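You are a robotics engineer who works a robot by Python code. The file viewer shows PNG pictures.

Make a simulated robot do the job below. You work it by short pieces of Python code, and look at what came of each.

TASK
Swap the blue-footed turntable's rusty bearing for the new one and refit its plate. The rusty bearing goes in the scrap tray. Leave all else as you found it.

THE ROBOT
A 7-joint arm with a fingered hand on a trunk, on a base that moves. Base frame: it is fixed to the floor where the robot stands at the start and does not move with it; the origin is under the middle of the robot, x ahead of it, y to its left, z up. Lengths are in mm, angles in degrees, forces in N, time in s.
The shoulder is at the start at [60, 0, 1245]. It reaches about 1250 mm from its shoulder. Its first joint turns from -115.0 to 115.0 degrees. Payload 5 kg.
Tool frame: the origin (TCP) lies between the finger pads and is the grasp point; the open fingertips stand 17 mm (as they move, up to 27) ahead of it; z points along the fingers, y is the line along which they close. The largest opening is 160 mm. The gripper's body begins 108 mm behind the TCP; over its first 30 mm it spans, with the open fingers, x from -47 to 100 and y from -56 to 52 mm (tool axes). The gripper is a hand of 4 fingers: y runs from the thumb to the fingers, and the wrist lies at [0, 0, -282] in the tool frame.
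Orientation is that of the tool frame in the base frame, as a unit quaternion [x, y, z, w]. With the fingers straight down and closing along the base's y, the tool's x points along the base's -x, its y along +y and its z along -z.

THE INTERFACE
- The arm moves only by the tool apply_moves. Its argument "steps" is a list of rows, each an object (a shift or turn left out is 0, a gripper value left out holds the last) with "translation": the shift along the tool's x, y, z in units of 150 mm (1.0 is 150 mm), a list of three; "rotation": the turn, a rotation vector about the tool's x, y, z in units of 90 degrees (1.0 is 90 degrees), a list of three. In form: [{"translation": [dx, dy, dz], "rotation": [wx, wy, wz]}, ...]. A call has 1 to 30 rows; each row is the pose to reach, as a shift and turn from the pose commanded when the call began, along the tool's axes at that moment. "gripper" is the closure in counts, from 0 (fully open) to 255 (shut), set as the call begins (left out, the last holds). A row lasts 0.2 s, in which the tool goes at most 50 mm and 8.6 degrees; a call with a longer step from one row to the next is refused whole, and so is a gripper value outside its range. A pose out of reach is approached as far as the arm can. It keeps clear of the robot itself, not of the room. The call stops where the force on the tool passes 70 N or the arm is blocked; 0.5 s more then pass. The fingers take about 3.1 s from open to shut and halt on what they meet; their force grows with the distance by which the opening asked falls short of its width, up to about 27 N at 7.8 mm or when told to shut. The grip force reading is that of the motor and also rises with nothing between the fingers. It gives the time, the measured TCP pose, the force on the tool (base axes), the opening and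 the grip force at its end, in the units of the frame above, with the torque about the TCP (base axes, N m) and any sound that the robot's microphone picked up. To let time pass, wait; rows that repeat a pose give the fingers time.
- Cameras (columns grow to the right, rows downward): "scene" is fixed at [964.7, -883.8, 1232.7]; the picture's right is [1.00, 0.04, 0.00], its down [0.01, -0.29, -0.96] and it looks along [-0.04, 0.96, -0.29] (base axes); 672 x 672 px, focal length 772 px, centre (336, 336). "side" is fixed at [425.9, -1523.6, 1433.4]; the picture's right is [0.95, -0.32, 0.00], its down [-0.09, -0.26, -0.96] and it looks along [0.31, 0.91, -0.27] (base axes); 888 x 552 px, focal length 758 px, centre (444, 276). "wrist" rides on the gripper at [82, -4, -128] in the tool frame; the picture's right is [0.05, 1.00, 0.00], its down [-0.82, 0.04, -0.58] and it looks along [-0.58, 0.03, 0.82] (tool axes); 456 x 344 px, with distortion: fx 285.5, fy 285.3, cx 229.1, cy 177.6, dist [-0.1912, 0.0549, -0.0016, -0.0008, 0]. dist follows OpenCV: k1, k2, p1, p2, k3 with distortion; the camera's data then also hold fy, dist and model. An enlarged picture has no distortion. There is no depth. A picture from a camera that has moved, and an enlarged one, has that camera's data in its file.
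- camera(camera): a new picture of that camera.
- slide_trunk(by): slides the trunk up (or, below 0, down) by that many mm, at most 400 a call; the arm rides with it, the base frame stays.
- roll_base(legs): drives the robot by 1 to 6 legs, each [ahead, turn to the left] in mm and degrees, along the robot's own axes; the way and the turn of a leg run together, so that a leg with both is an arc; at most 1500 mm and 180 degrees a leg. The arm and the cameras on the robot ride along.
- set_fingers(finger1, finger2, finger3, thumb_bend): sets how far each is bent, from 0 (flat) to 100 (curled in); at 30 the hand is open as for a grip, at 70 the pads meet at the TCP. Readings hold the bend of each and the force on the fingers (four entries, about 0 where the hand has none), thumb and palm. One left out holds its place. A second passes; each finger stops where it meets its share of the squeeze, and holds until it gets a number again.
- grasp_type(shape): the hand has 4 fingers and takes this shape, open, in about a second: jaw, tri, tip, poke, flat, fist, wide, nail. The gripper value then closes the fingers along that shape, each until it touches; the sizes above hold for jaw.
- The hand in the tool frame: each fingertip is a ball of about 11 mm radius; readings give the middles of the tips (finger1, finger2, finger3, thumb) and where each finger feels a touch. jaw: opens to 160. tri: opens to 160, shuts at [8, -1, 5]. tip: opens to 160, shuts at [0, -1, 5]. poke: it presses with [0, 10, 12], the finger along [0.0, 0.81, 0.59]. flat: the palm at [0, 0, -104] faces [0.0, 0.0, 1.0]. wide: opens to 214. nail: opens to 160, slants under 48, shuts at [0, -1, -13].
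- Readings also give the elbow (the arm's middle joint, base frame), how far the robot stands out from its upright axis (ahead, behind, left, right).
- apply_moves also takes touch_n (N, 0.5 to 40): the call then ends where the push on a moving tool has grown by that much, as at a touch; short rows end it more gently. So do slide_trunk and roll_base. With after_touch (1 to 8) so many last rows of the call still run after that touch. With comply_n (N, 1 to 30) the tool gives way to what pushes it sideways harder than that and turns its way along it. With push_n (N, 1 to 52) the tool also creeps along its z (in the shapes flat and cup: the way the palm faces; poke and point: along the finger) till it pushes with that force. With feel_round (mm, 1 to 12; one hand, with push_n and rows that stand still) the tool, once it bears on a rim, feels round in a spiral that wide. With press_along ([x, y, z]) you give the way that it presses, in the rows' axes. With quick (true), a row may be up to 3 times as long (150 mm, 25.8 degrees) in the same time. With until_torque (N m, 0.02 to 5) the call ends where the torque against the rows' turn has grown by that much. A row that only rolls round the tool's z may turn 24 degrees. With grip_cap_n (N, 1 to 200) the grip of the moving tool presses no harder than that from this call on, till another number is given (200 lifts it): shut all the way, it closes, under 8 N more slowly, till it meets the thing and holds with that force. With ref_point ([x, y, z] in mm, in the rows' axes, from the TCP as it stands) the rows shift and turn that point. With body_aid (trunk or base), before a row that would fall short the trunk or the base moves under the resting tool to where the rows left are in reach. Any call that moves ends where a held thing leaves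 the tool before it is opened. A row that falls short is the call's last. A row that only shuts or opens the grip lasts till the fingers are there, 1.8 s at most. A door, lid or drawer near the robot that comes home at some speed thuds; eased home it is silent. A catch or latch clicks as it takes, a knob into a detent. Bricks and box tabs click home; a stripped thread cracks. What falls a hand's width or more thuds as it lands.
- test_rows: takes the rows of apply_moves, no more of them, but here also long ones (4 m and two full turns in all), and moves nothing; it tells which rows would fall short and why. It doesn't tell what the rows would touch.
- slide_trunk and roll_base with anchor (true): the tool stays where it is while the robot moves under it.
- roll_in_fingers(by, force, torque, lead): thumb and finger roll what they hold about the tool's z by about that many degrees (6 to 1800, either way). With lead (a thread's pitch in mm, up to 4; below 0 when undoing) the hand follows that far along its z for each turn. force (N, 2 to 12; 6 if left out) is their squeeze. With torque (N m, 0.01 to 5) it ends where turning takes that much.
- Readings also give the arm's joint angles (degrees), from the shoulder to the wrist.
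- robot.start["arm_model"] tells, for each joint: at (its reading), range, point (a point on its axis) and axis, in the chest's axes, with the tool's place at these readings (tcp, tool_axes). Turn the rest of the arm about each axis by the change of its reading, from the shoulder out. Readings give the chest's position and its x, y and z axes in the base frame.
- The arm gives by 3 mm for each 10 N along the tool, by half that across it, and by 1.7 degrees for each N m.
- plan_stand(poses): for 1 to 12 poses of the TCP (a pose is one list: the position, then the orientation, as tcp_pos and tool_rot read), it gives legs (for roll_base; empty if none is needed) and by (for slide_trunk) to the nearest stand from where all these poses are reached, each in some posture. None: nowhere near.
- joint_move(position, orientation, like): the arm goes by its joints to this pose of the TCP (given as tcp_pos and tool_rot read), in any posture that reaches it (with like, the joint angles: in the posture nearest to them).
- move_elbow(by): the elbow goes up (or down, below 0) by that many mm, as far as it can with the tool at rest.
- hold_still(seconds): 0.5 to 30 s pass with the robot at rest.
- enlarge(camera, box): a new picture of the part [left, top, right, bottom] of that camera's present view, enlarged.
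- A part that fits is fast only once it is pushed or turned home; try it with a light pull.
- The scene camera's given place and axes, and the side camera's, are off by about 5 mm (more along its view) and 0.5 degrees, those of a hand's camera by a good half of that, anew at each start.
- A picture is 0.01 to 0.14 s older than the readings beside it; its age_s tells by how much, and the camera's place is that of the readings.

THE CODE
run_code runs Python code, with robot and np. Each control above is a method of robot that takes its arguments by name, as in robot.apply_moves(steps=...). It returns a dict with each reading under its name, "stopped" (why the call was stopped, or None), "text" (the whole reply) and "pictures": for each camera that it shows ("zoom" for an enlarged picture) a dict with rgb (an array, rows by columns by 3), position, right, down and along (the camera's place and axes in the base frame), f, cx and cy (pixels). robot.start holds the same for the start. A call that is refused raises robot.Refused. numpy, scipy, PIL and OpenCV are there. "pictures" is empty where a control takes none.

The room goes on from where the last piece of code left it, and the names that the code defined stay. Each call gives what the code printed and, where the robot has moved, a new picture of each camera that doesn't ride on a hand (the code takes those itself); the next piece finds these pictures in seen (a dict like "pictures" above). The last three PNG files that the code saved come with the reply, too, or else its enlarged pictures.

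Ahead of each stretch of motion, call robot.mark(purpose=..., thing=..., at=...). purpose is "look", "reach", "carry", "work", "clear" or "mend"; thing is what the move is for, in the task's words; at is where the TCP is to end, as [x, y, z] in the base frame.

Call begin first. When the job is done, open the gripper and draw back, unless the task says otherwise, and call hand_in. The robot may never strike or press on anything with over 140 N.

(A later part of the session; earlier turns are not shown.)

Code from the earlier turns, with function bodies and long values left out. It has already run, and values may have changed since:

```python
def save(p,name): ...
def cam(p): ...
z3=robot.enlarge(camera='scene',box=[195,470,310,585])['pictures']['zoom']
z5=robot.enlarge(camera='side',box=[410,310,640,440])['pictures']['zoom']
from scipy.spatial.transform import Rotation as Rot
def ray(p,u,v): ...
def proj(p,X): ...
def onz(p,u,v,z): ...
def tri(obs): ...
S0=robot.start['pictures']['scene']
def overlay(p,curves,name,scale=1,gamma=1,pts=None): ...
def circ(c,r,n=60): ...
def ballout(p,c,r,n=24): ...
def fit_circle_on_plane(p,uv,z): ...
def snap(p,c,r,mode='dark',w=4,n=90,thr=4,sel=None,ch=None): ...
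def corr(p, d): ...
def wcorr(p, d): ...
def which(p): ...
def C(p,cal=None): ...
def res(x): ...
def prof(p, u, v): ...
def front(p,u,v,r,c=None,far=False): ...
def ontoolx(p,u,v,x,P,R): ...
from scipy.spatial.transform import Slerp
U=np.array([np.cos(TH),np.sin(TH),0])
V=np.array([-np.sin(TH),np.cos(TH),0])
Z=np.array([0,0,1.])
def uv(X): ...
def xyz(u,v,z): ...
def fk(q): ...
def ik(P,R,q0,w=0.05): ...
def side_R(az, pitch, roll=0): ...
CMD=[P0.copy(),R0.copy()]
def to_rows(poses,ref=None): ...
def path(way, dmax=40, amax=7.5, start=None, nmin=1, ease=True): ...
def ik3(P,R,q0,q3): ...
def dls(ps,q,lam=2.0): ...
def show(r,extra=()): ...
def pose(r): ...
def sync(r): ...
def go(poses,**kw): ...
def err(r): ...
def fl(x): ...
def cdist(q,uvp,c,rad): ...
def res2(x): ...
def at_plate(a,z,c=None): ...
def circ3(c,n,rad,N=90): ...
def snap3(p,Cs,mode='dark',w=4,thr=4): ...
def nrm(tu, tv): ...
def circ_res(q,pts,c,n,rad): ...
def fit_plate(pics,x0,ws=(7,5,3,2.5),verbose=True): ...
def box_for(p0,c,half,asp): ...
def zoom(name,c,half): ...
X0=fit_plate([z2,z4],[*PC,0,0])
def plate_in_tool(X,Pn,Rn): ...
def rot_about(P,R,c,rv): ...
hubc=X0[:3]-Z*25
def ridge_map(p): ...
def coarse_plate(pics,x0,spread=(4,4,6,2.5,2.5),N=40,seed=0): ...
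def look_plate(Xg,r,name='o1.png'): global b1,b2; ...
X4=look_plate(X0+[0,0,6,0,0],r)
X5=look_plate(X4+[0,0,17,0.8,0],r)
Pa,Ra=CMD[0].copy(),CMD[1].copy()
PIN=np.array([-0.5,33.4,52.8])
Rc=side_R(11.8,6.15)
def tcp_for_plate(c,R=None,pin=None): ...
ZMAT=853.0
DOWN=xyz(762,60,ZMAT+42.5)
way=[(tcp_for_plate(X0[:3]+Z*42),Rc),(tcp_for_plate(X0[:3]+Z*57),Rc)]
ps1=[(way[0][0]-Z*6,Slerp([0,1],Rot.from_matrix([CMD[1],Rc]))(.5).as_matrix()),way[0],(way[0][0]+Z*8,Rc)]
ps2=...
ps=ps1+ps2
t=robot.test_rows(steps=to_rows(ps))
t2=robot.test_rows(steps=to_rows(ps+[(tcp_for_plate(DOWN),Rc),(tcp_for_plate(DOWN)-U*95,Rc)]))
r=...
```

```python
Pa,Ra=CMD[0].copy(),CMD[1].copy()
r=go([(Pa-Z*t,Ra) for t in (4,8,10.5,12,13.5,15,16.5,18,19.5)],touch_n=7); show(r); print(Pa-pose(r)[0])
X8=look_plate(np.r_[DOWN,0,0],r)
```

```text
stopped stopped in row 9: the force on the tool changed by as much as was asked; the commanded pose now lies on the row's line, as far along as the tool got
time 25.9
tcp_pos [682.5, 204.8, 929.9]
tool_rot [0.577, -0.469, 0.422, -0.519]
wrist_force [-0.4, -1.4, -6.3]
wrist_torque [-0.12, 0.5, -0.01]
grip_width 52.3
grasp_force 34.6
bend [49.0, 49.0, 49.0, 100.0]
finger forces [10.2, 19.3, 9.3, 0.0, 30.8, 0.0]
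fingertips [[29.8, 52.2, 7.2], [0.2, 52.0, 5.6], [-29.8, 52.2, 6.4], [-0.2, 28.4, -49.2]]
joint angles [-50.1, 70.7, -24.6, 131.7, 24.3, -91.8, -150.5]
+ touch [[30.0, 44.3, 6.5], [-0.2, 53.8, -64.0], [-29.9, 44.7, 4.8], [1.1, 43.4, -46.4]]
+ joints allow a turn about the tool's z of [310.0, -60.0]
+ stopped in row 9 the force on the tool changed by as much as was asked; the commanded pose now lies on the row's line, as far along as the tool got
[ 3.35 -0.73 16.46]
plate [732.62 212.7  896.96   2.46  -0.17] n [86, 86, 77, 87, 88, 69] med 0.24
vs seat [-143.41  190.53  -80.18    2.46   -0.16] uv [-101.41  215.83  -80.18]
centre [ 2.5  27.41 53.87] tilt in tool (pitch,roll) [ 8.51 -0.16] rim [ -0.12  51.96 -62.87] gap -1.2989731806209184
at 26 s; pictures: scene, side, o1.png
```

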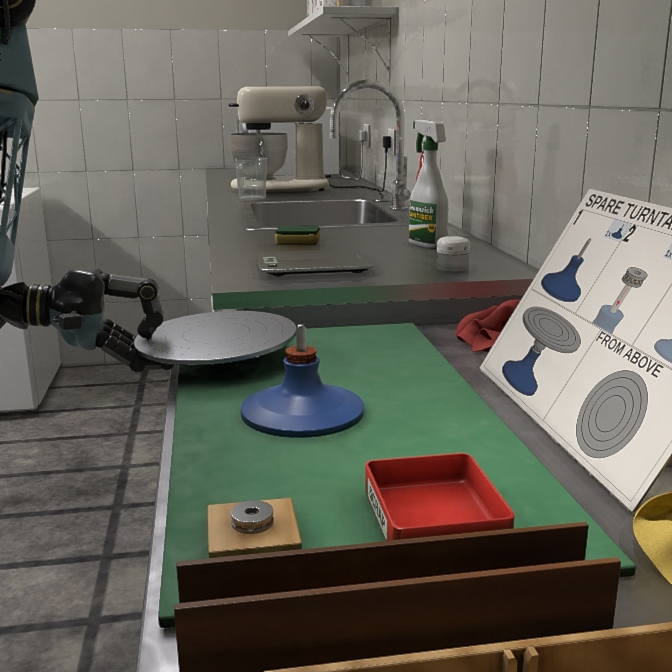

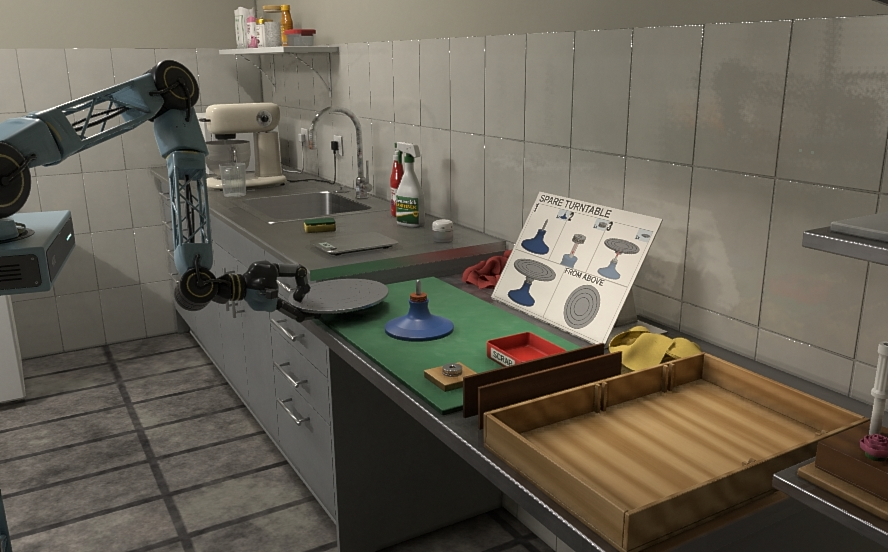

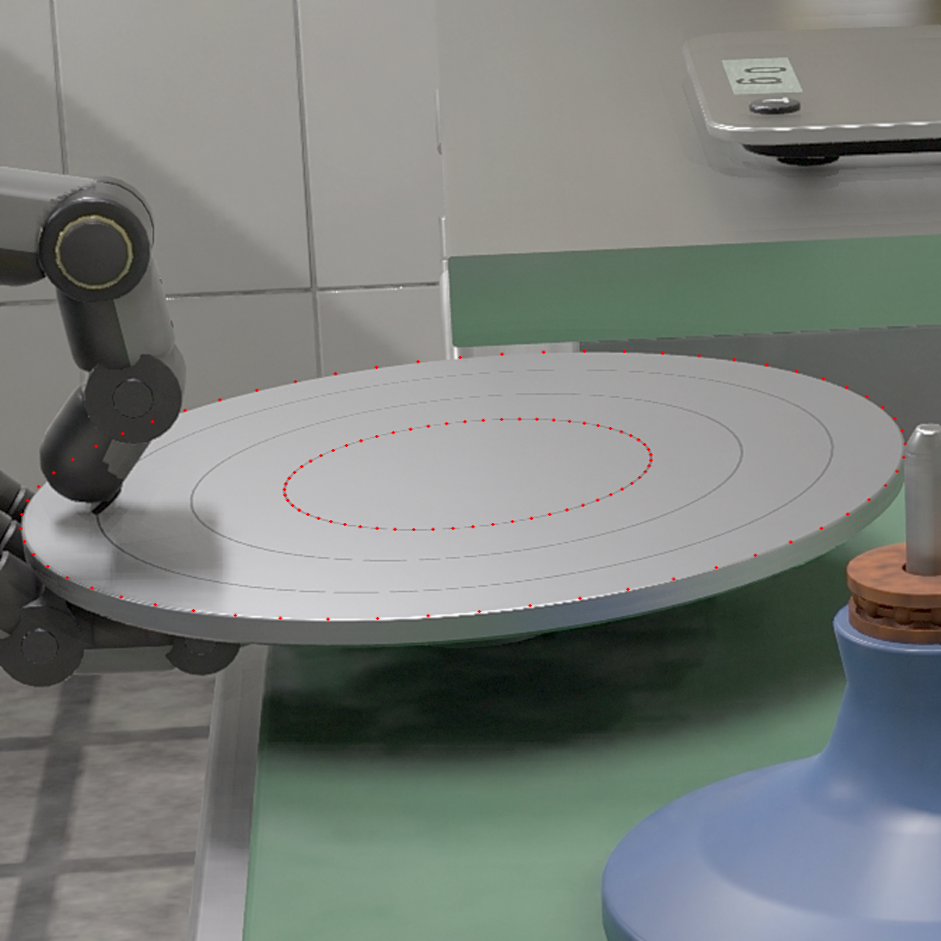

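```python
robot.mark(purpose='clear',thing="turntable's plate",at=fl(CMD[0]-U*100))
r=robot.set_fingers(finger1=48,finger2=48,finger3=48,thumb_bend=76); show(r)
X9=look_plate(np.r_[DOWN,0,0],r)
```

```text
stopped None
time 27.2
tcp_pos [684.8, 205.2, 928.0]
tool_rot [0.577, -0.469, 0.422, -0.519]
wrist_force [-0.1, 1.0, 0.1]
wrist_torque [0.01, -0.04, 0.01]
grip_width 47.2
grasp_force 0.0
bend [48.0, 48.0, 48.0, 76.0]
finger forces [0.1, 0.0, 0.1, 0.0, 0.0, 0.0]
fingertips [[30.9, 54.9, 7.0], [-0.1, 55.1, 6.2], [-30.1, 54.7, 6.1], [-0.4, 1.7, -4.7]]
joint angles [-50.0, 70.8, -24.6, 131.6, 24.2, -91.9, -150.4]
+ mean force [-0.36, -0.31, -1.44]
plate [734.53 213.02 896.     0.01  -0.02] n [88, 81, 83, 88, 83, 83] med 0.24
vs seat [-141.5   190.85  -81.15    0.01   -0.02] uv [-99.48 215.76 -81.15]
centre [ 2.49 26.53 53.37] tilt in tool (pitch,roll) [ 6.06 -0.01] rim [ -0.17  46.07 -64.31] gap 2.875935316431729
at 27 s; pictures: scene, side, o1.png
```

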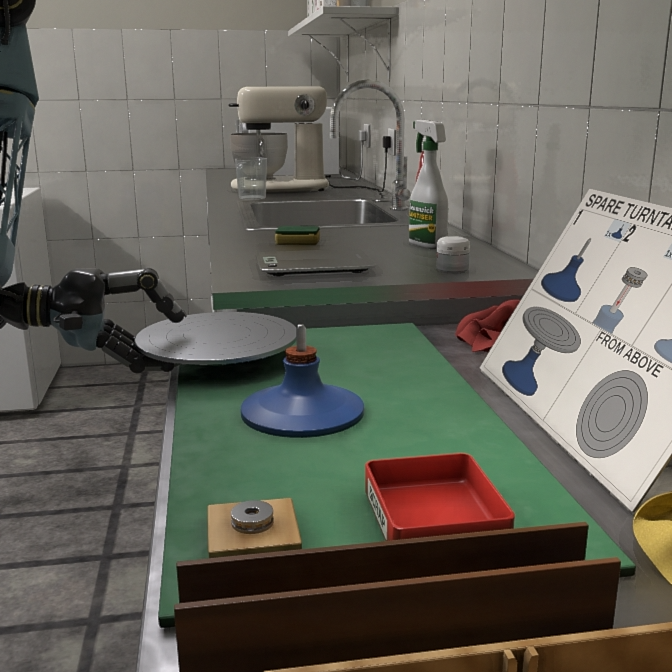

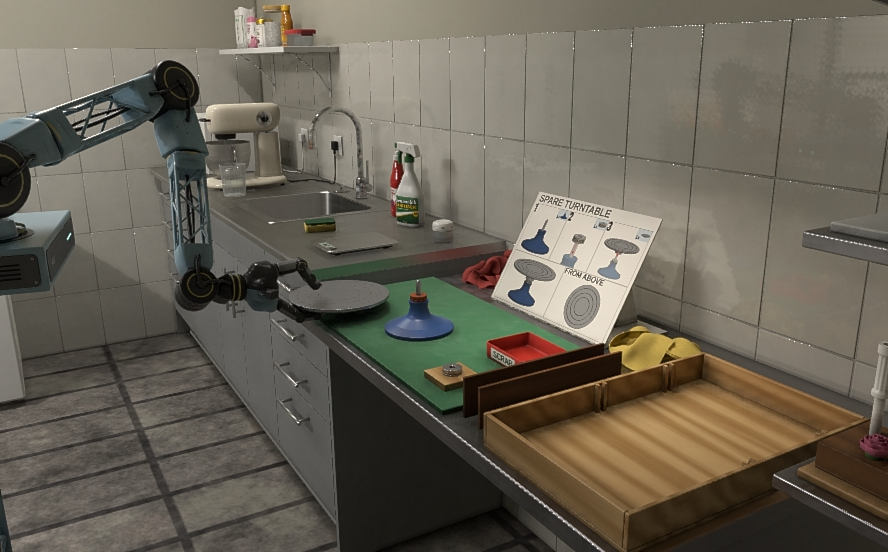

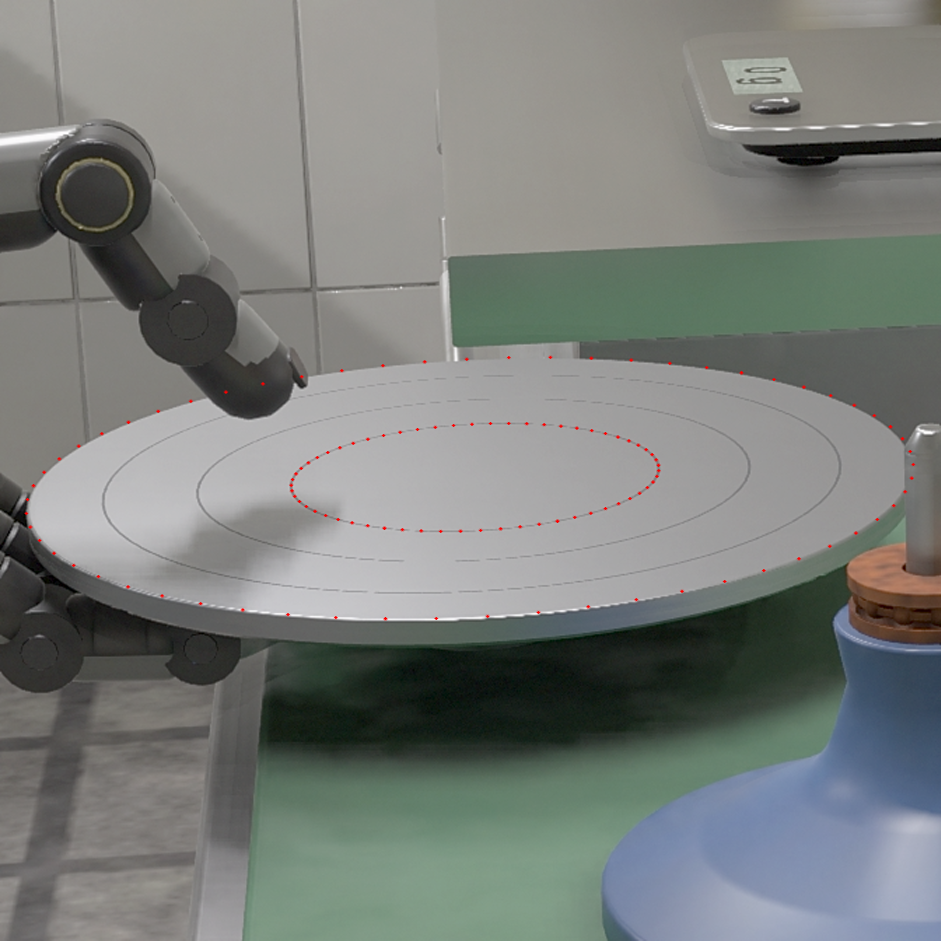

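```python
XDOWN=X9.copy(); PREL=pose(r)
SP=X0[:3].copy()
s1=robot.enlarge(camera='scene',box=[245,300,357,412])['pictures']['zoom']
s2=robot.enlarge(camera='side',box=[345,255,493,347])['pictures']['zoom']
def crop_overlay(p,curves,name,box,scale,gamma=0.7):
    q=dict(p); q['rgb']=p['rgb'][box[1]:box[3],box[0]:box[2]]; q['cx']=p['cx']-box[0]; q['cy']=p['cy']-box[1]; overlay(q,curves,name,scale,gamma)
def at(z,c=None): c=SP if c is None else c; return np.r_[c[:2],z]
cv=[circ(at(934.7),18.9,40),circ(at(922.7),18.9,40),circ(at(922.7),22.7,40),circ(at(962),6,12),circ(at(968),3,8)]
crop_overlay(C(s1),cv,'o1.png',(200,120,480,420),3)
crop_overlay(C(s2),cv,'o2.png',(340,120,540,320),4)
s3=robot.enlarge(camera='scene',box=[350,410,530,590])['pictures']['zoom']; overlay(s3,[],'o3.png',gamma=.8)
```

```text
at 27 s; pictures: o1.png, o2.png, o3.png
```

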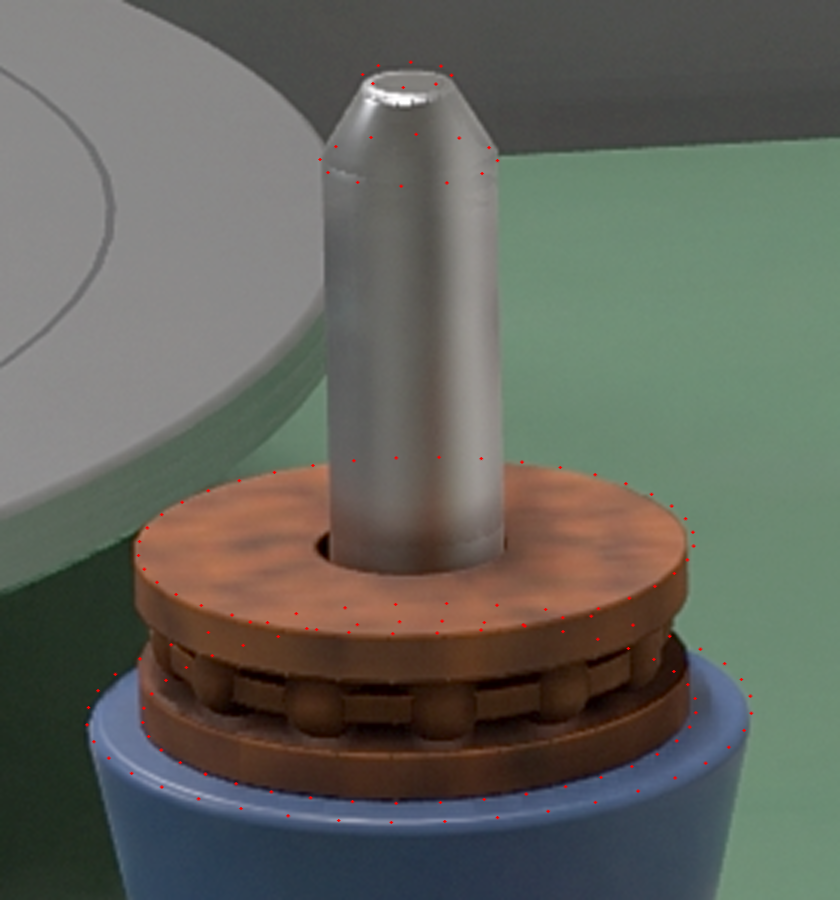

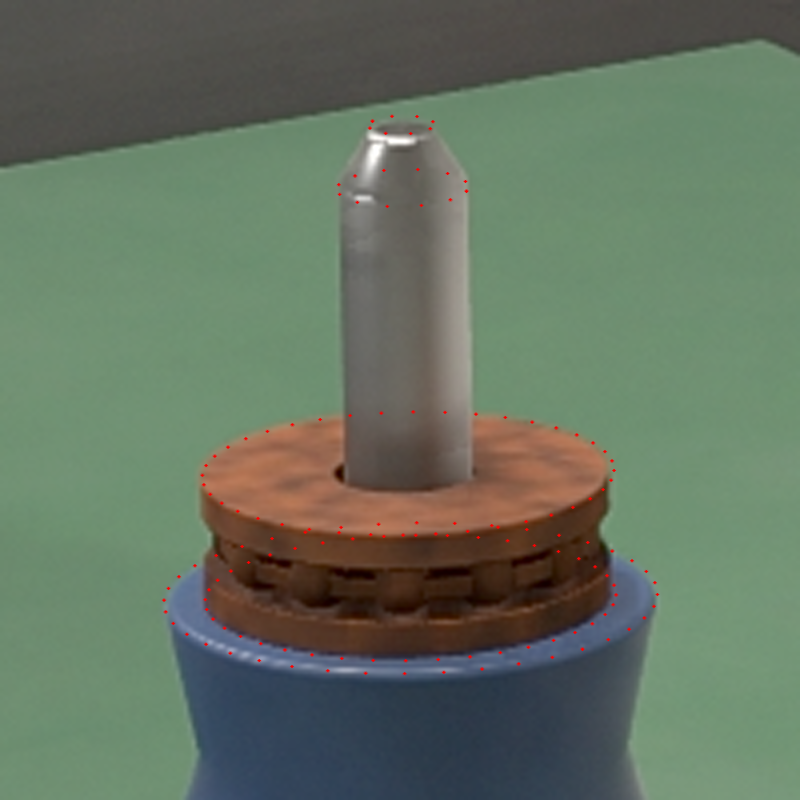

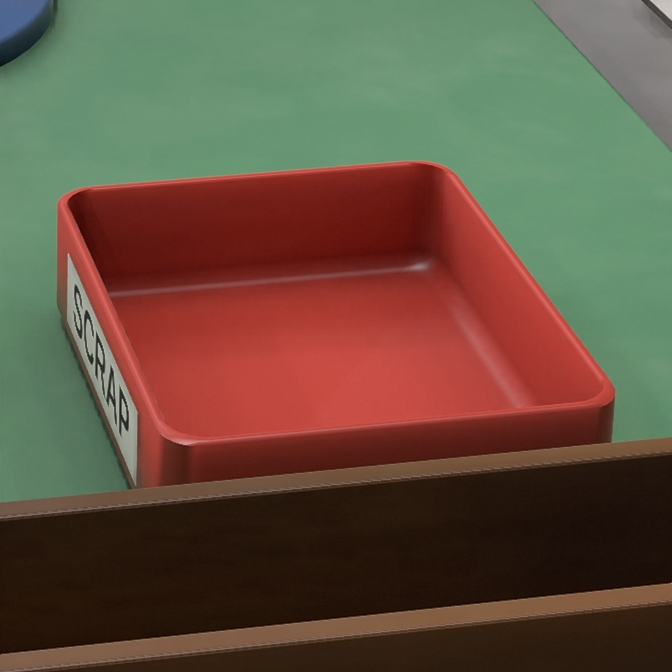

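```python
def down_R(azy):
    a=np.radians(azy); y=np.array([np.cos(a),np.sin(a),0]); z=-Z; return np.c_[np.cross(y,z),y,z]
Rd=down_R(165)
tr=[onz(C(s3),*a,887) for a in [(56,192),(445,158),(621,398),(160,447)]]; print([uv(t) for t in tr]); TRAY=np.mean(tr,0); print('tray',TRAY,uv(TRAY))
print('tray rim z',tri([(C(S0),367,461),(C(z5),298,147)]),tri([(C(S0),469,454),(C(z5),457,111)]))
NB=tri([(C(z3),334,239),(C(z5),163,245)])[0]; print('NB',NB,uv(NB))
CMD[1]=Rc.copy(); Pa=CMD[0].copy(); print(uv(Pa),uv(PREL[0]))
W1=PREL[0]-U*100+Z*2
PA=xyz(700,-70,1085); RA=side_R(11.8,36,10)
psA=path([(PREL[0]-U*40+Z*1.0,Rc),(W1+U*14,Rc),(W1+Z*25-V*5-U*3,side_R(11.8,8)),(W1+Z*90-V*45+U*20,side_R(11.8,20,4)),(PA,RA)],dmax=32,amax=7)
print(len(psA))
hand=np.array([[x,55,6.] for x in(-30,0,30)]+[[x,58,19] for x in(-30,0,30)]+[[0,2,-5]])
for p,R in psA:
    T=hand@R.T+p; d=np.linalg.norm(T[:,:2]-XDOWN[:2],axis=1); print(uv(p),'tips z',T[[1,6],2],'r',d[[1,4,6]])
q=dls(psA,np.array(r['joint angles'])); print(q[-1]); qA=q[-1]
print(robot.test_rows(steps=to_rows(psA))['text'])
PB=at(1060)
for q3 in (-25,-15,0):
    qB,e=ik3(PB,Rd,np.array([-20,30,0,100,10,50,-150.]),q3); print(qB,e)
    print([(round(uv(fk(qA+(qB-qA)*t)[0])[0]),round(fk(qA+(qB-qA)*t)[0][2])) for t in np.linspace(0,1,9)])
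```

```text
[array([ 898.12, -371.61,  887.  ]), array([1006.05, -370.21,  887.  ]), array([1005.26, -496.38,  887.  ]), array([ 895.98, -498.38,  887.  ])]
tray [1020.03 -230.42  887.  ] [ 951.35 -434.14  887.  ]
tray rim z (array([ 957.23, -182.94,  888.18]), [0.7, 0.7]) (array([1060.52, -155.35,  884.66]), [0.1, 0.1])
NB [ 854.9  -265.2   879.66] [ 782.6  -434.42  879.66]
[709.96  60.9  929.9 ] [712.29  60.82 928.  ]
12
[693.03  60.86 929.29] tips z [873.96 927.84] r [69.51 56.92 74.77]
[662.23  60.97 929.04] tips z [873.71 927.59] r [100.3   87.7  105.56]
[631.44  61.3  929.72] tips z [874.4  928.27] r [131.09 118.49 136.34]
[610.75  57.56 948.93] tips z [893.62 947.61] r [153.15 140.67 157.04]
[612.01  45.59 976.73] tips z [921.69 975.8 ] r [156.38 144.3  156.37]
[ 622.11   30.31 1001.45] tips z [ 947.01 1000.92] r [152.15 140.65 148.46]
[ 634.36   12.67 1023.5 ] tips z [ 970.07 1023.4 ] r [147.93 137.24 141.12]
[ 648.08   -6.72 1043.09] tips z [ 990.87 1043.37] r [144.72 135.05 136.26]
[ 663.81  -27.02 1060.06] tips z [1009.28 1060.72] r [143.02 134.59 134.43]
[ 681.23  -48.16 1074.13] tips z [1024.98 1075.14] r [144.05 137.03 137.01]
[ 694.25  -63.38 1082.09] tips z [1034.19 1083.34] r [146.91 140.92 141.9 ]
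[ 700.  -70. 1085.] tips z [1037.65 1086.35] r [148.74 143.19 144.8 ]
[ -39.97   31.12  -40.73  139.15  -26.19  -44.1  -138.8 ]
would fall short: row 5, 6, 7, 8, 9, 10, 11, 12 (row 5: joint 4 at its end (1 is at the shoulder); short by 7.0 mm and 1.0 degrees; another posture of the arm reaches the last pose; with body_aid the robot looks for a place from which the rows are in reach)
fingertips at the last pose, as now bent (base frame): [[677.0, 49.0, 1032.0], [673.0, 78.0, 1037.0], [670.0, 108.0, 1041.0], [697.0, 74.0, 1085.0]]
[ -15.7    50.6   -25.     73.29   21.97   60.78 -176.92] 2.1443343754170852e-13
[(700, 1085), (744, 1076), (776, 1068), (800, 1062), (817, 1054), (831, 1048), (842, 1045), (853, 1048), (862, 1060)]
[ -10.17   49.06  -15.     73.29   13.13   59.32 -171.58] 5.615264384159702e-13
[(700, 1085), (744, 1072), (778, 1062), (804, 1053), (823, 1045), (837, 1039), (848, 1038), (856, 1044), (862, 1060)]
[  -1.56   48.2     0.     73.29   -0.01   58.51 -163.44] 2.0990728030614228e-12
[(700, 1085), (743, 1065), (779, 1049), (807, 1035), (828, 1026), (843, 1022), (853, 1025), (859, 1037), (862, 1060)]
at 27 s; pictures: scene, side
```

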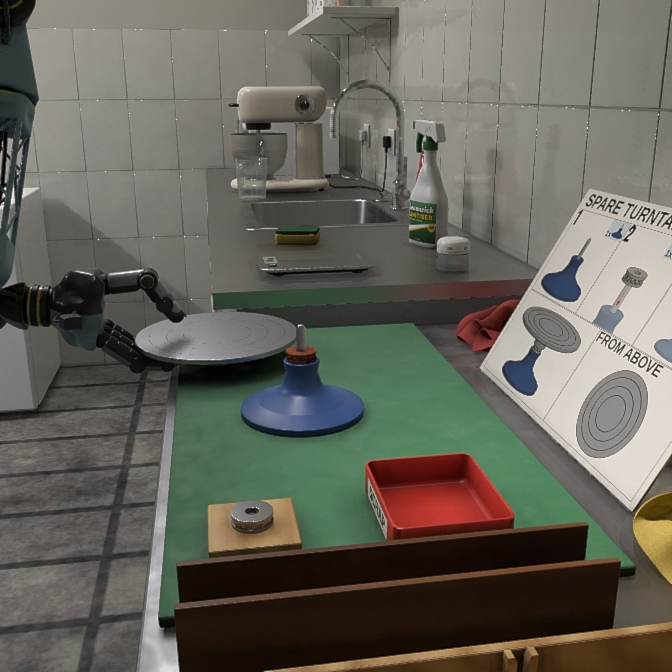

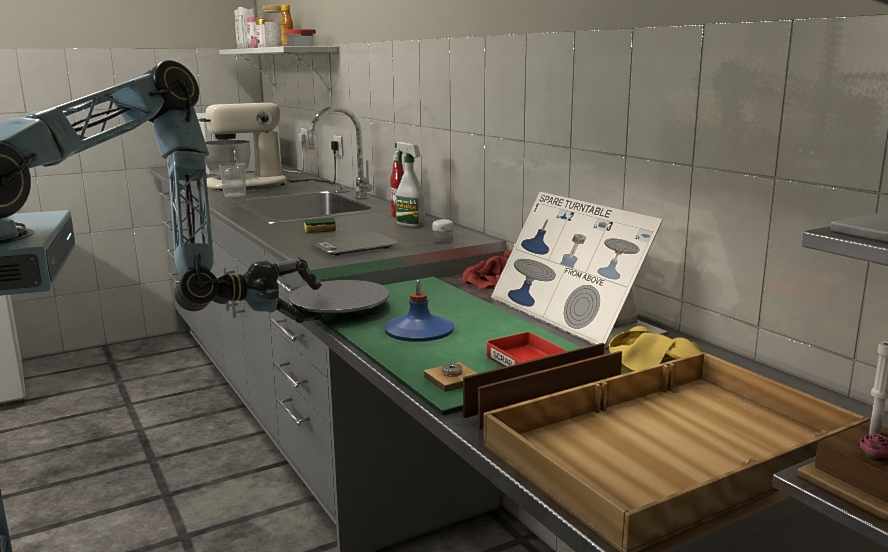

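```python
PA=xyz(730,-120,1085); RA=side_R(11.8,36,16)
wayA=[(xyz(680,54,929),Rc),(xyz(652,8,929.5),Rc),(xyz(648,-50,932),Rc),(xyz(668,-88,975),side_R(11.8,14,4)),(PA,RA)]
psA=path(wayA,dmax=30,amax=7)
print(len(psA))
for p,R in psA:
    T=hand@R.T+p; d=np.linalg.norm(T[:,:2]-XDOWN[:2],axis=1); d2=np.linalg.norm(T[:,:2]-SP[:2],axis=1); print(uv(p),'tips z',T[[0,6],2],'rmin',d.min().round(1),d2.min().round(1))
q=dls(psA,np.array(r['joint angles'])); print(q[:,3].max(),q[-1]); qA=q[-1]
print(robot.test_rows(steps=to_rows(psA))['text'])
Rd=down_R(155)
PB=at(1060)
for q3 in (-25,-15,-5):
    qB,e=ik3(PB,Rd,np.array([-20,30,0,100,10,50,-150.]),q3); print(qB,e)
    print([(round(uv(fk(qA+(qB-qA)*t)[0])[0]),round(fk(qA+(qB-qA)*t)[0][2])) for t in np.linspace(0,1,9)])
    for nm,P in dict(sp=at(925),tray=np.r_[TRAY[:2],850],nb=np.r_[NB[:2],860]).items(): print('  ',nm,ik3(P,Rd,qB,q3)[0])
```

```text
13
[693.99  59.4  929.32] tips z [873.99 927.86] rmin 55.9 243.0
[670.01  44.06 929.05] tips z [873.73 927.6 ] rmin 81.1 248.2
[655.35  18.88 929.34] tips z [874.01 927.89] rmin 95.0 243.0
[649.26  -9.62 929.87] tips z [874.54 928.41] rmin 107.5 232.2
[647.59 -38.77 931.07] tips z [875.74 929.62] rmin 122.3 220.4
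[651.87 -64.97 940.49] tips z [885.92 939.27] rmin 136.3 210.3
[661.67 -81.51 962.4 ] tips z [908.98 961.5 ] rmin 142.3 200.4
[674.17 -92.82 986.25] tips z [934.67 985.76] rmin 144.1 191.2
[ 687.56 -102.15 1010.51] tips z [ 961.5 1010.5] rmin 144.7 182.8
[ 701.32 -109.93 1035.1 ] tips z [ 988.99 1035.58] rmin 144.4 172.9
[ 715.47 -115.93 1059.96] tips z [1017.01 1060.9 ] rmin 143.2 157.6
[ 725.61 -118.99 1077.48] tips z [1036.85 1078.73] rmin 141.7 146.9
[ 730. -120. 1085.] tips z [1045.39 1086.38] rmin 140.9 142.4
141.84739761821092 [ -44.45   40.91  -54.58  133.94  -38.22  -50.92 -116.85]
every row is in reach
fingertips at the last pose, as now bent (base frame): [[714.0, 12.0, 1031.0], [713.0, 41.0, 1038.0], [711.0, 70.0, 1044.0], [736.0, 31.0, 1085.0]]
[ -15.7    50.6   -25.     73.29   21.97   60.78 -166.92] 3.806648294141328e-13
[(730, 1085), (775, 1082), (806, 1079), (826, 1073), (837, 1063), (844, 1052), (849, 1043), (855, 1044), (862, 1060)]
   sp [ -15.8    59.84  -25.     74.38   27.73   51.74 -170.42]
   tray [  11.39   92.19  -25.     10.3    25.64   75.51 -170.84]
   nb [   5.2    67.17  -25.     68.02   30.07   51.   -190.48]
[ -10.17   49.06  -15.     73.29   13.13   59.32 -161.58] 2.8316701922048037e-13
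[(730, 1085), (775, 1075), (807, 1067), (829, 1057), (842, 1046), (850, 1036), (855, 1031), (859, 1038), (862, 1060)]
   sp [ -10.23   58.1   -15.     74.38   16.75   49.66 -163.86]
   tray [  12.21   91.89  -15.     10.3    15.39   75.18 -169.93]
   nb [  10.38   65.44  -15.     68.02   18.23   48.77 -183.99]
[  -4.45   48.3    -5.     73.29    4.37   58.6  -156.16] 4.752822646492898e-13
[(730, 1085), (773, 1068), (806, 1052), (830, 1038), (845, 1026), (854, 1018), (859, 1018), (861, 1031), (862, 1060)]
   sp [  -4.47   57.24   -5.     74.38    5.6    48.63 -156.95]
   tray [  13.06   91.74   -5.     10.3     5.12   75.01 -168.98]
   nb [  15.74   64.58   -5.     68.02    6.11   47.64 -177.01]
at 27 s; pictures: scene, side
```

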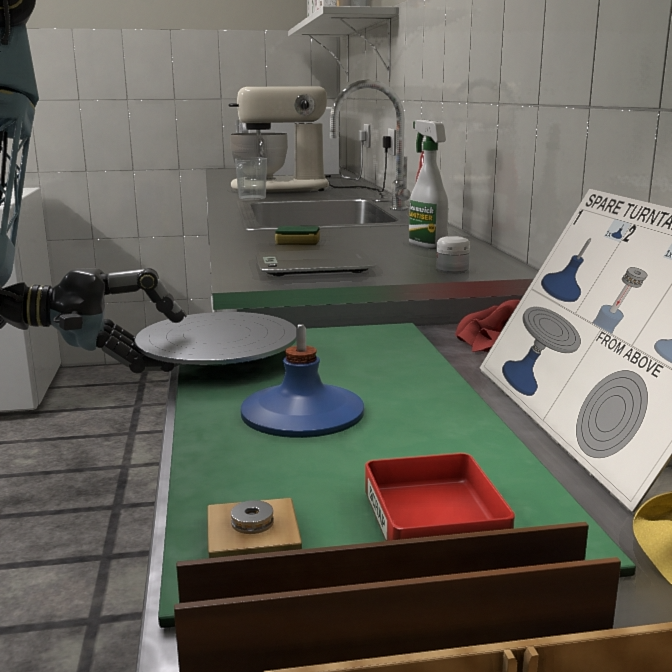

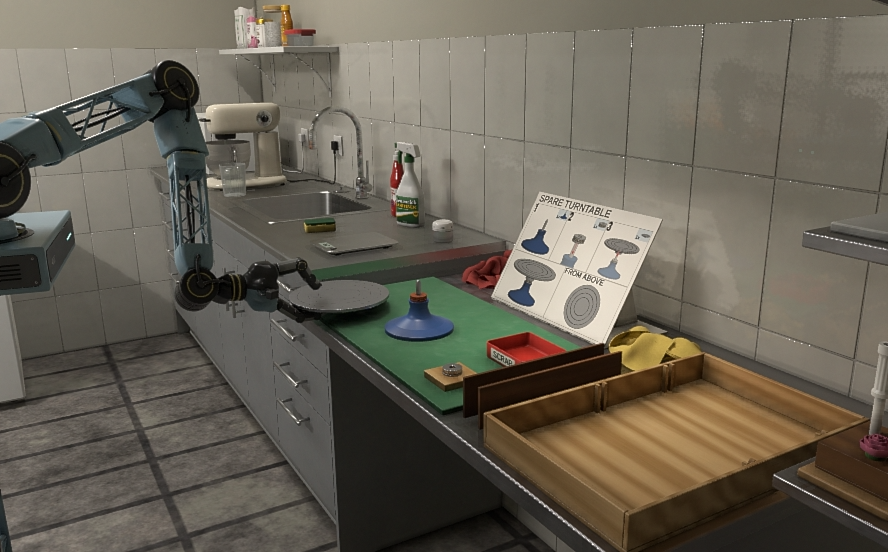

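```python
robot.mark(purpose='clear',thing="turntable's plate",at=fl(PA))
r=go(psA); show(r,('elbow',)); print(err(r))
if r['stopped'] is None:
    robot.mark(purpose='reach',thing="rusty bearing",at=fl(at(925)))
    r=robot.grasp_type(shape='nail'); show(r)
    qA=np.array(r['joint angles'])
    qB,e=ik3(PB,Rd,np.array([-20,30,0,100,10,50,-150.]),-10)
    dip=[fk(qA+(qB-qA)*t)[0] for t in np.linspace(0,1,11)]; print(np.array([uv(d) for d in dip]).round())
    if min(d[2] for d in dip)>1015:
        r=robot.joint_move(position=fl(PB),orientation=fl(Rot.from_matrix(Rd).as_quat()),like=fl(qB)); show(r,('elbow','chest position'))
        CMD[0],CMD[1]=PB.copy(),Rd.copy(); print(err(r))
```

```text
stopped None
time 31.0
tcp_pos [741.7, 33.7, 1083.8]
tool_rot [-0.609, 0.651, -0.234, 0.388]
wrist_force [-0.5, 0.2, 0.6]
wrist_torque [-0.02, 0.02, -0.02]
grip_width 48.6
grasp_force 0.0
bend [48.0, 48.0, 48.0, 76.0]
finger forces [0.0, 0.1, 0.1, 0.0, 0.0, 0.1]
fingertips [[30.9, 54.9, 7.0], [-0.1, 55.1, 6.2], [-30.1, 54.7, 6.1], [0.4, -0.9, -1.8]]
joint angles [-46.4, 42.8, -57.3, 133.6, -39.3, -52.3, -114.2]
elbow [330.7, 234.2, 1593.1]
+ joints allow a turn about the tool's z of [360.0, -110.0]
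(array([ 2.59,  1.88, -1.2 ]), array([-0.17,  0.08,  0.31]))
stopped None
time 31.9
tcp_pos [741.5, 33.7, 1084.0]
tool_rot [-0.609, 0.651, -0.234, 0.388]
wrist_force [0.0, -0.6, 0.3]
wrist_torque [-0.02, 0.0, 0.02]
grip_width 159.9
grasp_force 0.1
bend [6.0, 30.0, 6.0, 31.0]
finger forces [0.1, 0.1, 0.0, 0.1, 0.0, 0.0]
fingertips [[30.0, 119.4, -11.1], [0.0, 89.7, 6.9], [-30.3, 118.7, -10.4], [0.1, -84.5, 6.6]]
joint angles [-46.4, 42.7, -57.3, 133.6, -39.3, -52.3, -114.2]
[[ 733. -119. 1087.]
 [ 769. -159. 1076.]
 [ 799. -193. 1065.]
 [ 821. -219. 1055.]
 [ 836. -238. 1045.]
 [ 847. -247. 1035.]
 [ 853. -245. 1027.]
 [ 857. -234. 1023.]
 [ 859. -214. 1025.]
 [ 861. -188. 1037.]
 [ 862. -157. 1060.]]
stopped None
time 36.6
tcp_pos [876.5, 22.1, 1059.5]
tool_rot [-0.538, 0.843, -0.002, 0.0]
wrist_force [0.8, -0.3, 1.3]
wrist_torque [-0.01, 0.0, 0.02]
grip_width 159.9
grasp_force 0.0
bend [2.0, 30.0, 2.0, 30.0]
finger forces [0.0, 0.1, 0.0, 0.1, 0.0, 0.1]
fingertips [[29.5, 121.8, -12.9], [0.5, 91.0, 7.0], [-29.8, 125.2, -15.7], [0.1, -91.3, 4.0]]
joint angles [-5.6, 48.2, -6.9, 73.4, 5.8, 58.6, -157.1]
elbow [460.6, 34.2, 1543.2]
chest position [-0.1, -0.7, 1242.5]
(array([ 0.47, -0.07, -0.5 ]), array([-0.19, -0.12,  0.09]))
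at 37 s; pictures: scene, side
```

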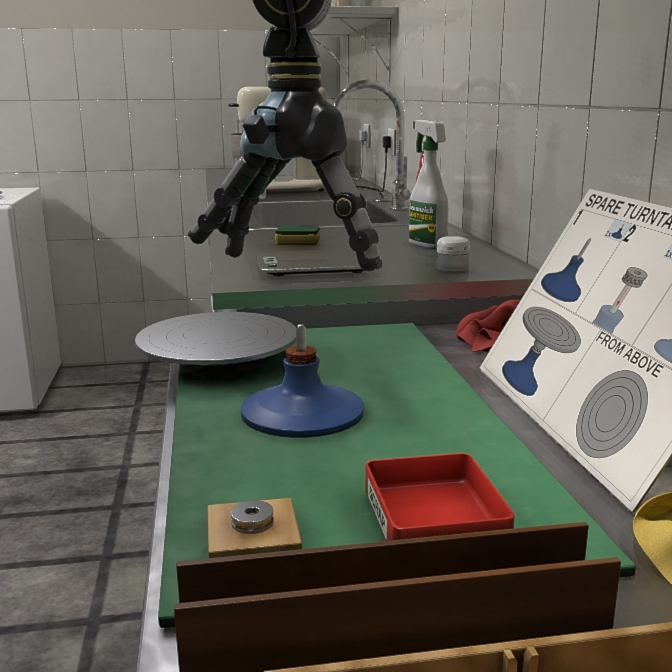

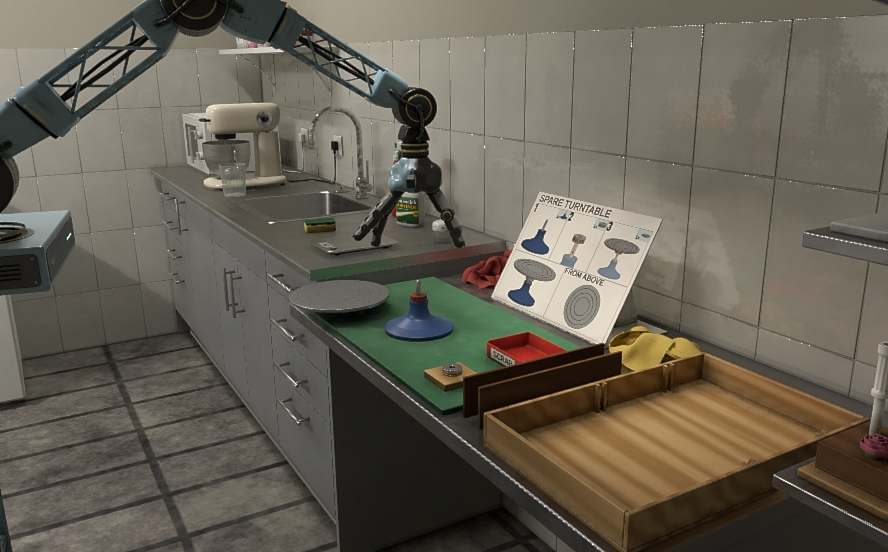

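```python
r=go(path([(at(965),Rd)],dmax=12,nmin=12),gripper=179); show(r); print(err(r))
Pn,Rn=pose(r); Tn=np.array(r['fingertips'])@Rn.T+Pn
n1=zoom('scene',at(965),75); overlay(C(n1),[ballout(C(n1),Tn[1],11),ballout(C(n1),Tn[3],12)],'o1.png',gamma=0.55,scale=1.5)
w5=robot.camera(camera='wrist')['pictures']['wrist']; overlay(C(w5),[circ(at(934.4),18.9,30),circ(at(967.3),3,8),ballout(C(w5),Tn[1],11),ballout(C(w5),Tn[3],12)],'o2.png',gamma=0.6,scale=2.5)
```

```text
stopped None
time 39.4
tcp_pos [876.3, 22.7, 964.6]
tool_rot [-0.538, 0.843, -0.002, 0.0]
wrist_force [-0.6, 1.3, 0.0]
wrist_torque [0.0, -0.01, 0.05]
grip_width 47.8
grasp_force 0.6
bend [4.0, 63.0, 2.0, 46.0]
finger forces [0.0, 0.1, 0.1, 0.0, 0.0, 0.0]
fingertips [[29.8, 121.4, -11.0], [0.3, 32.0, -12.5], [-30.0, 123.6, -13.7], [-0.9, -35.6, -12.4]]
joint angles [-5.2, 54.1, -6.1, 74.8, 6.2, 51.3, -157.3]
+ joints allow a turn about the tool's z of [360.0, -50.0]
(array([ 0.27,  0.53, -0.4 ]), array([-0.19, -0.12,  0.09]))
at 39 s; pictures: scene, side, o1.png, o2.png
```

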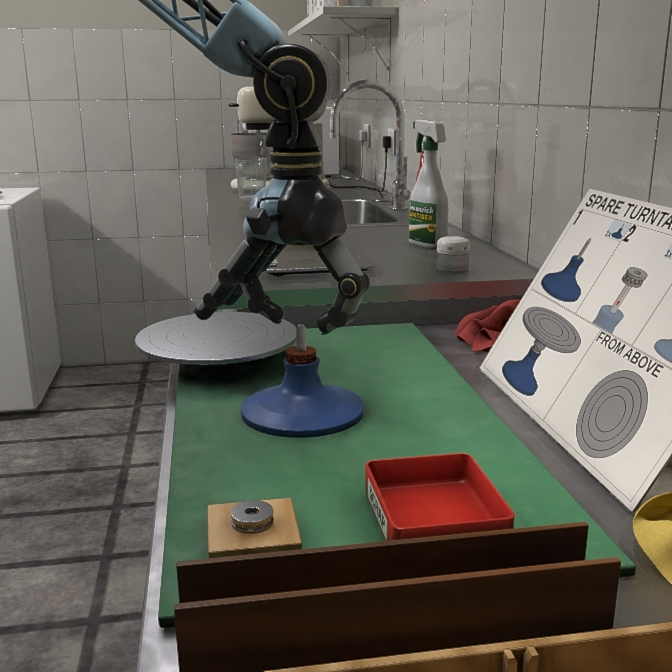

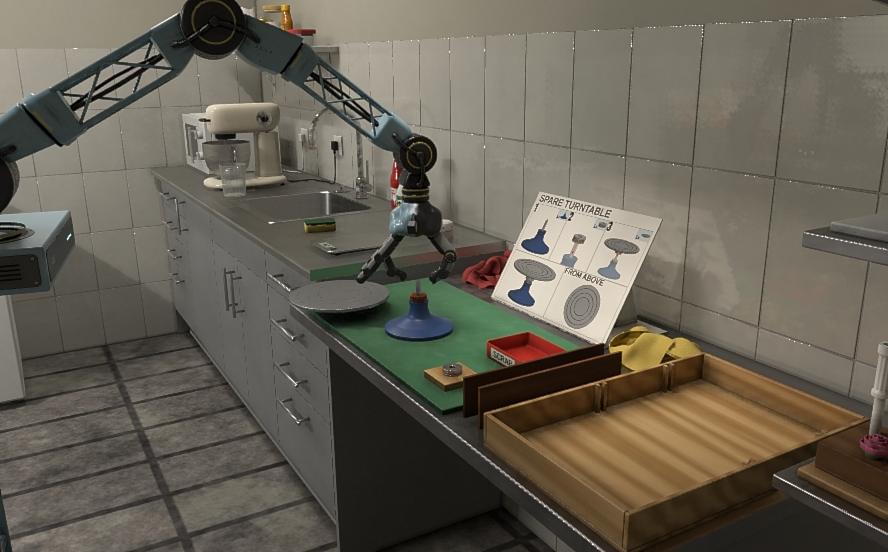

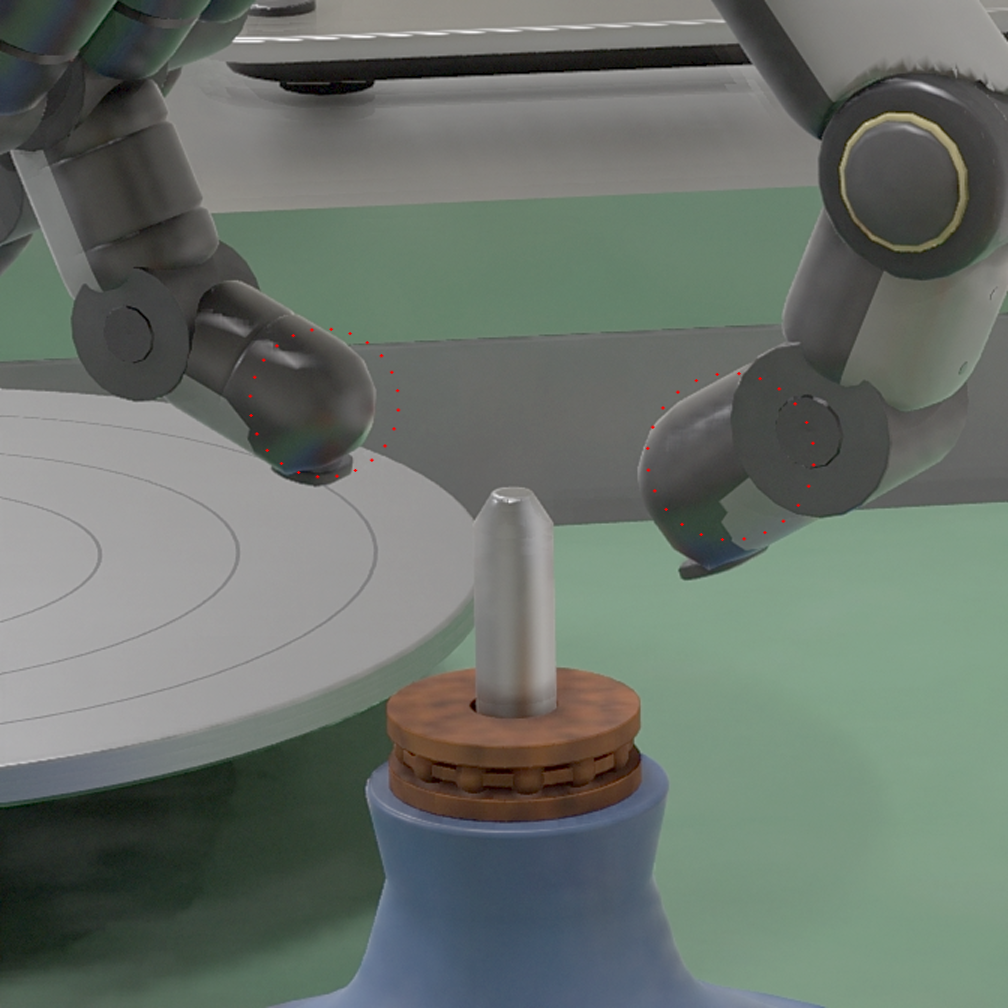

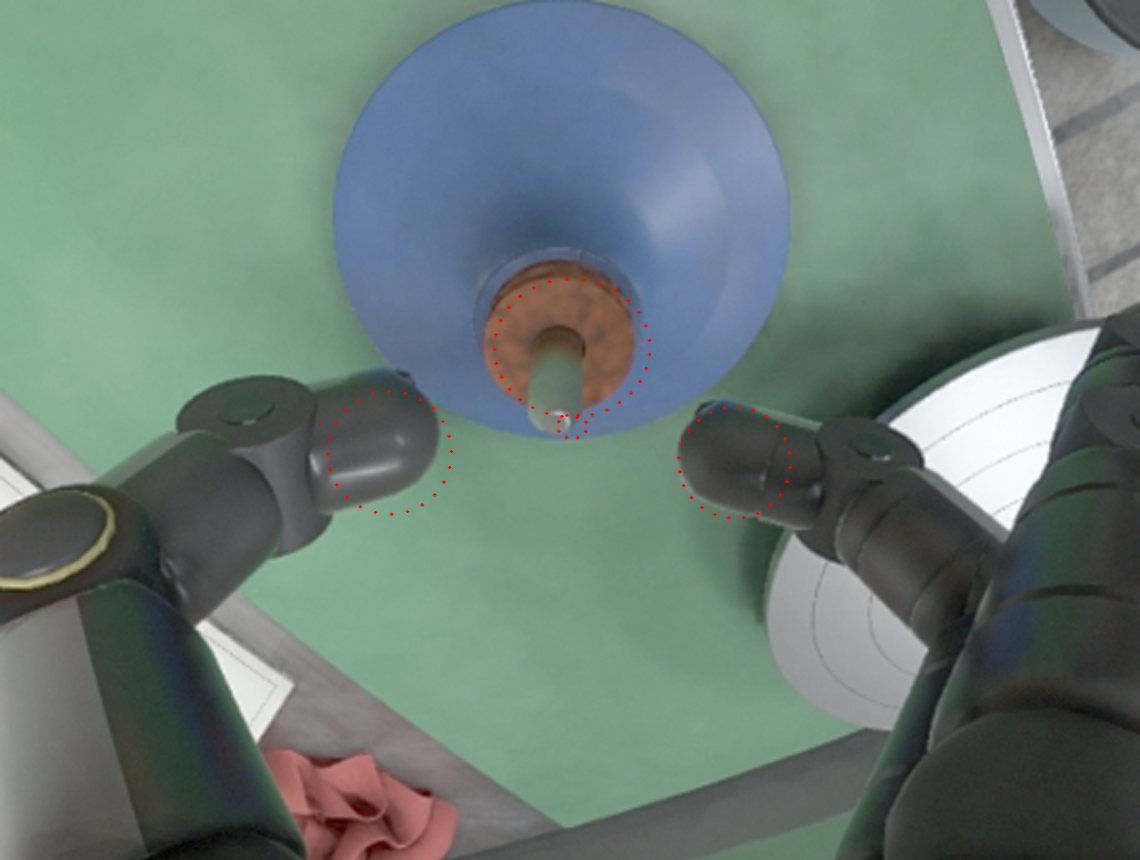

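```python
n2=zoom('scene',at(962),66); overlay(C(n2),[],'o1.png',gamma=0.5,scale=1.6)
n3=zoom('side',at(962),125); crop_overlay(C(n3),[],'o2.png',(270,130,630,420),3,gamma=0.5)
for nm,uv_,x in [('f nail end',(352,462),0),('f nail low',(318,486),3),('f inner',(375,402),0),('th nail end',(681,574),0),('th inner',(639,472),0),('th dip',(808,431),14),('f dip',(128,333),11),('spindle tip',(510,494),0),('bearing top',(514,706),0)]:
    print(nm,ontoolx(n1,uv_[0]/1.5,uv_[1]/1.5,x,Pn,Rn))
print(robot.test_rows(steps=[{'translation':[0,0,0]}])['text'])
```

```text
f nail end [ 0.   27.59 -3.77]
f nail low [ 3.   31.79 -0.31]
f inner [  0.    23.31 -13.54]
th nail end [  0.   -27.78   6.19]
th inner [  0.   -21.08  -8.39]
th dip [ 14.   -55.93 -22.48]
f dip [ 11.    59.09 -22.6 ]
spindle tip [-0.    0.6  -2.28]
bearing top [ 0.    0.71 30.53]
every row is in reach
fingertips at the last pose, as now bent (base frame): [[754.0, 46.0, 976.0], [847.0, 36.0, 977.0], [776.0, 102.0, 979.0], [909.0, 7.0, 977.0]]
at 39 s; pictures: scene, side, o1.png, o2.png
```

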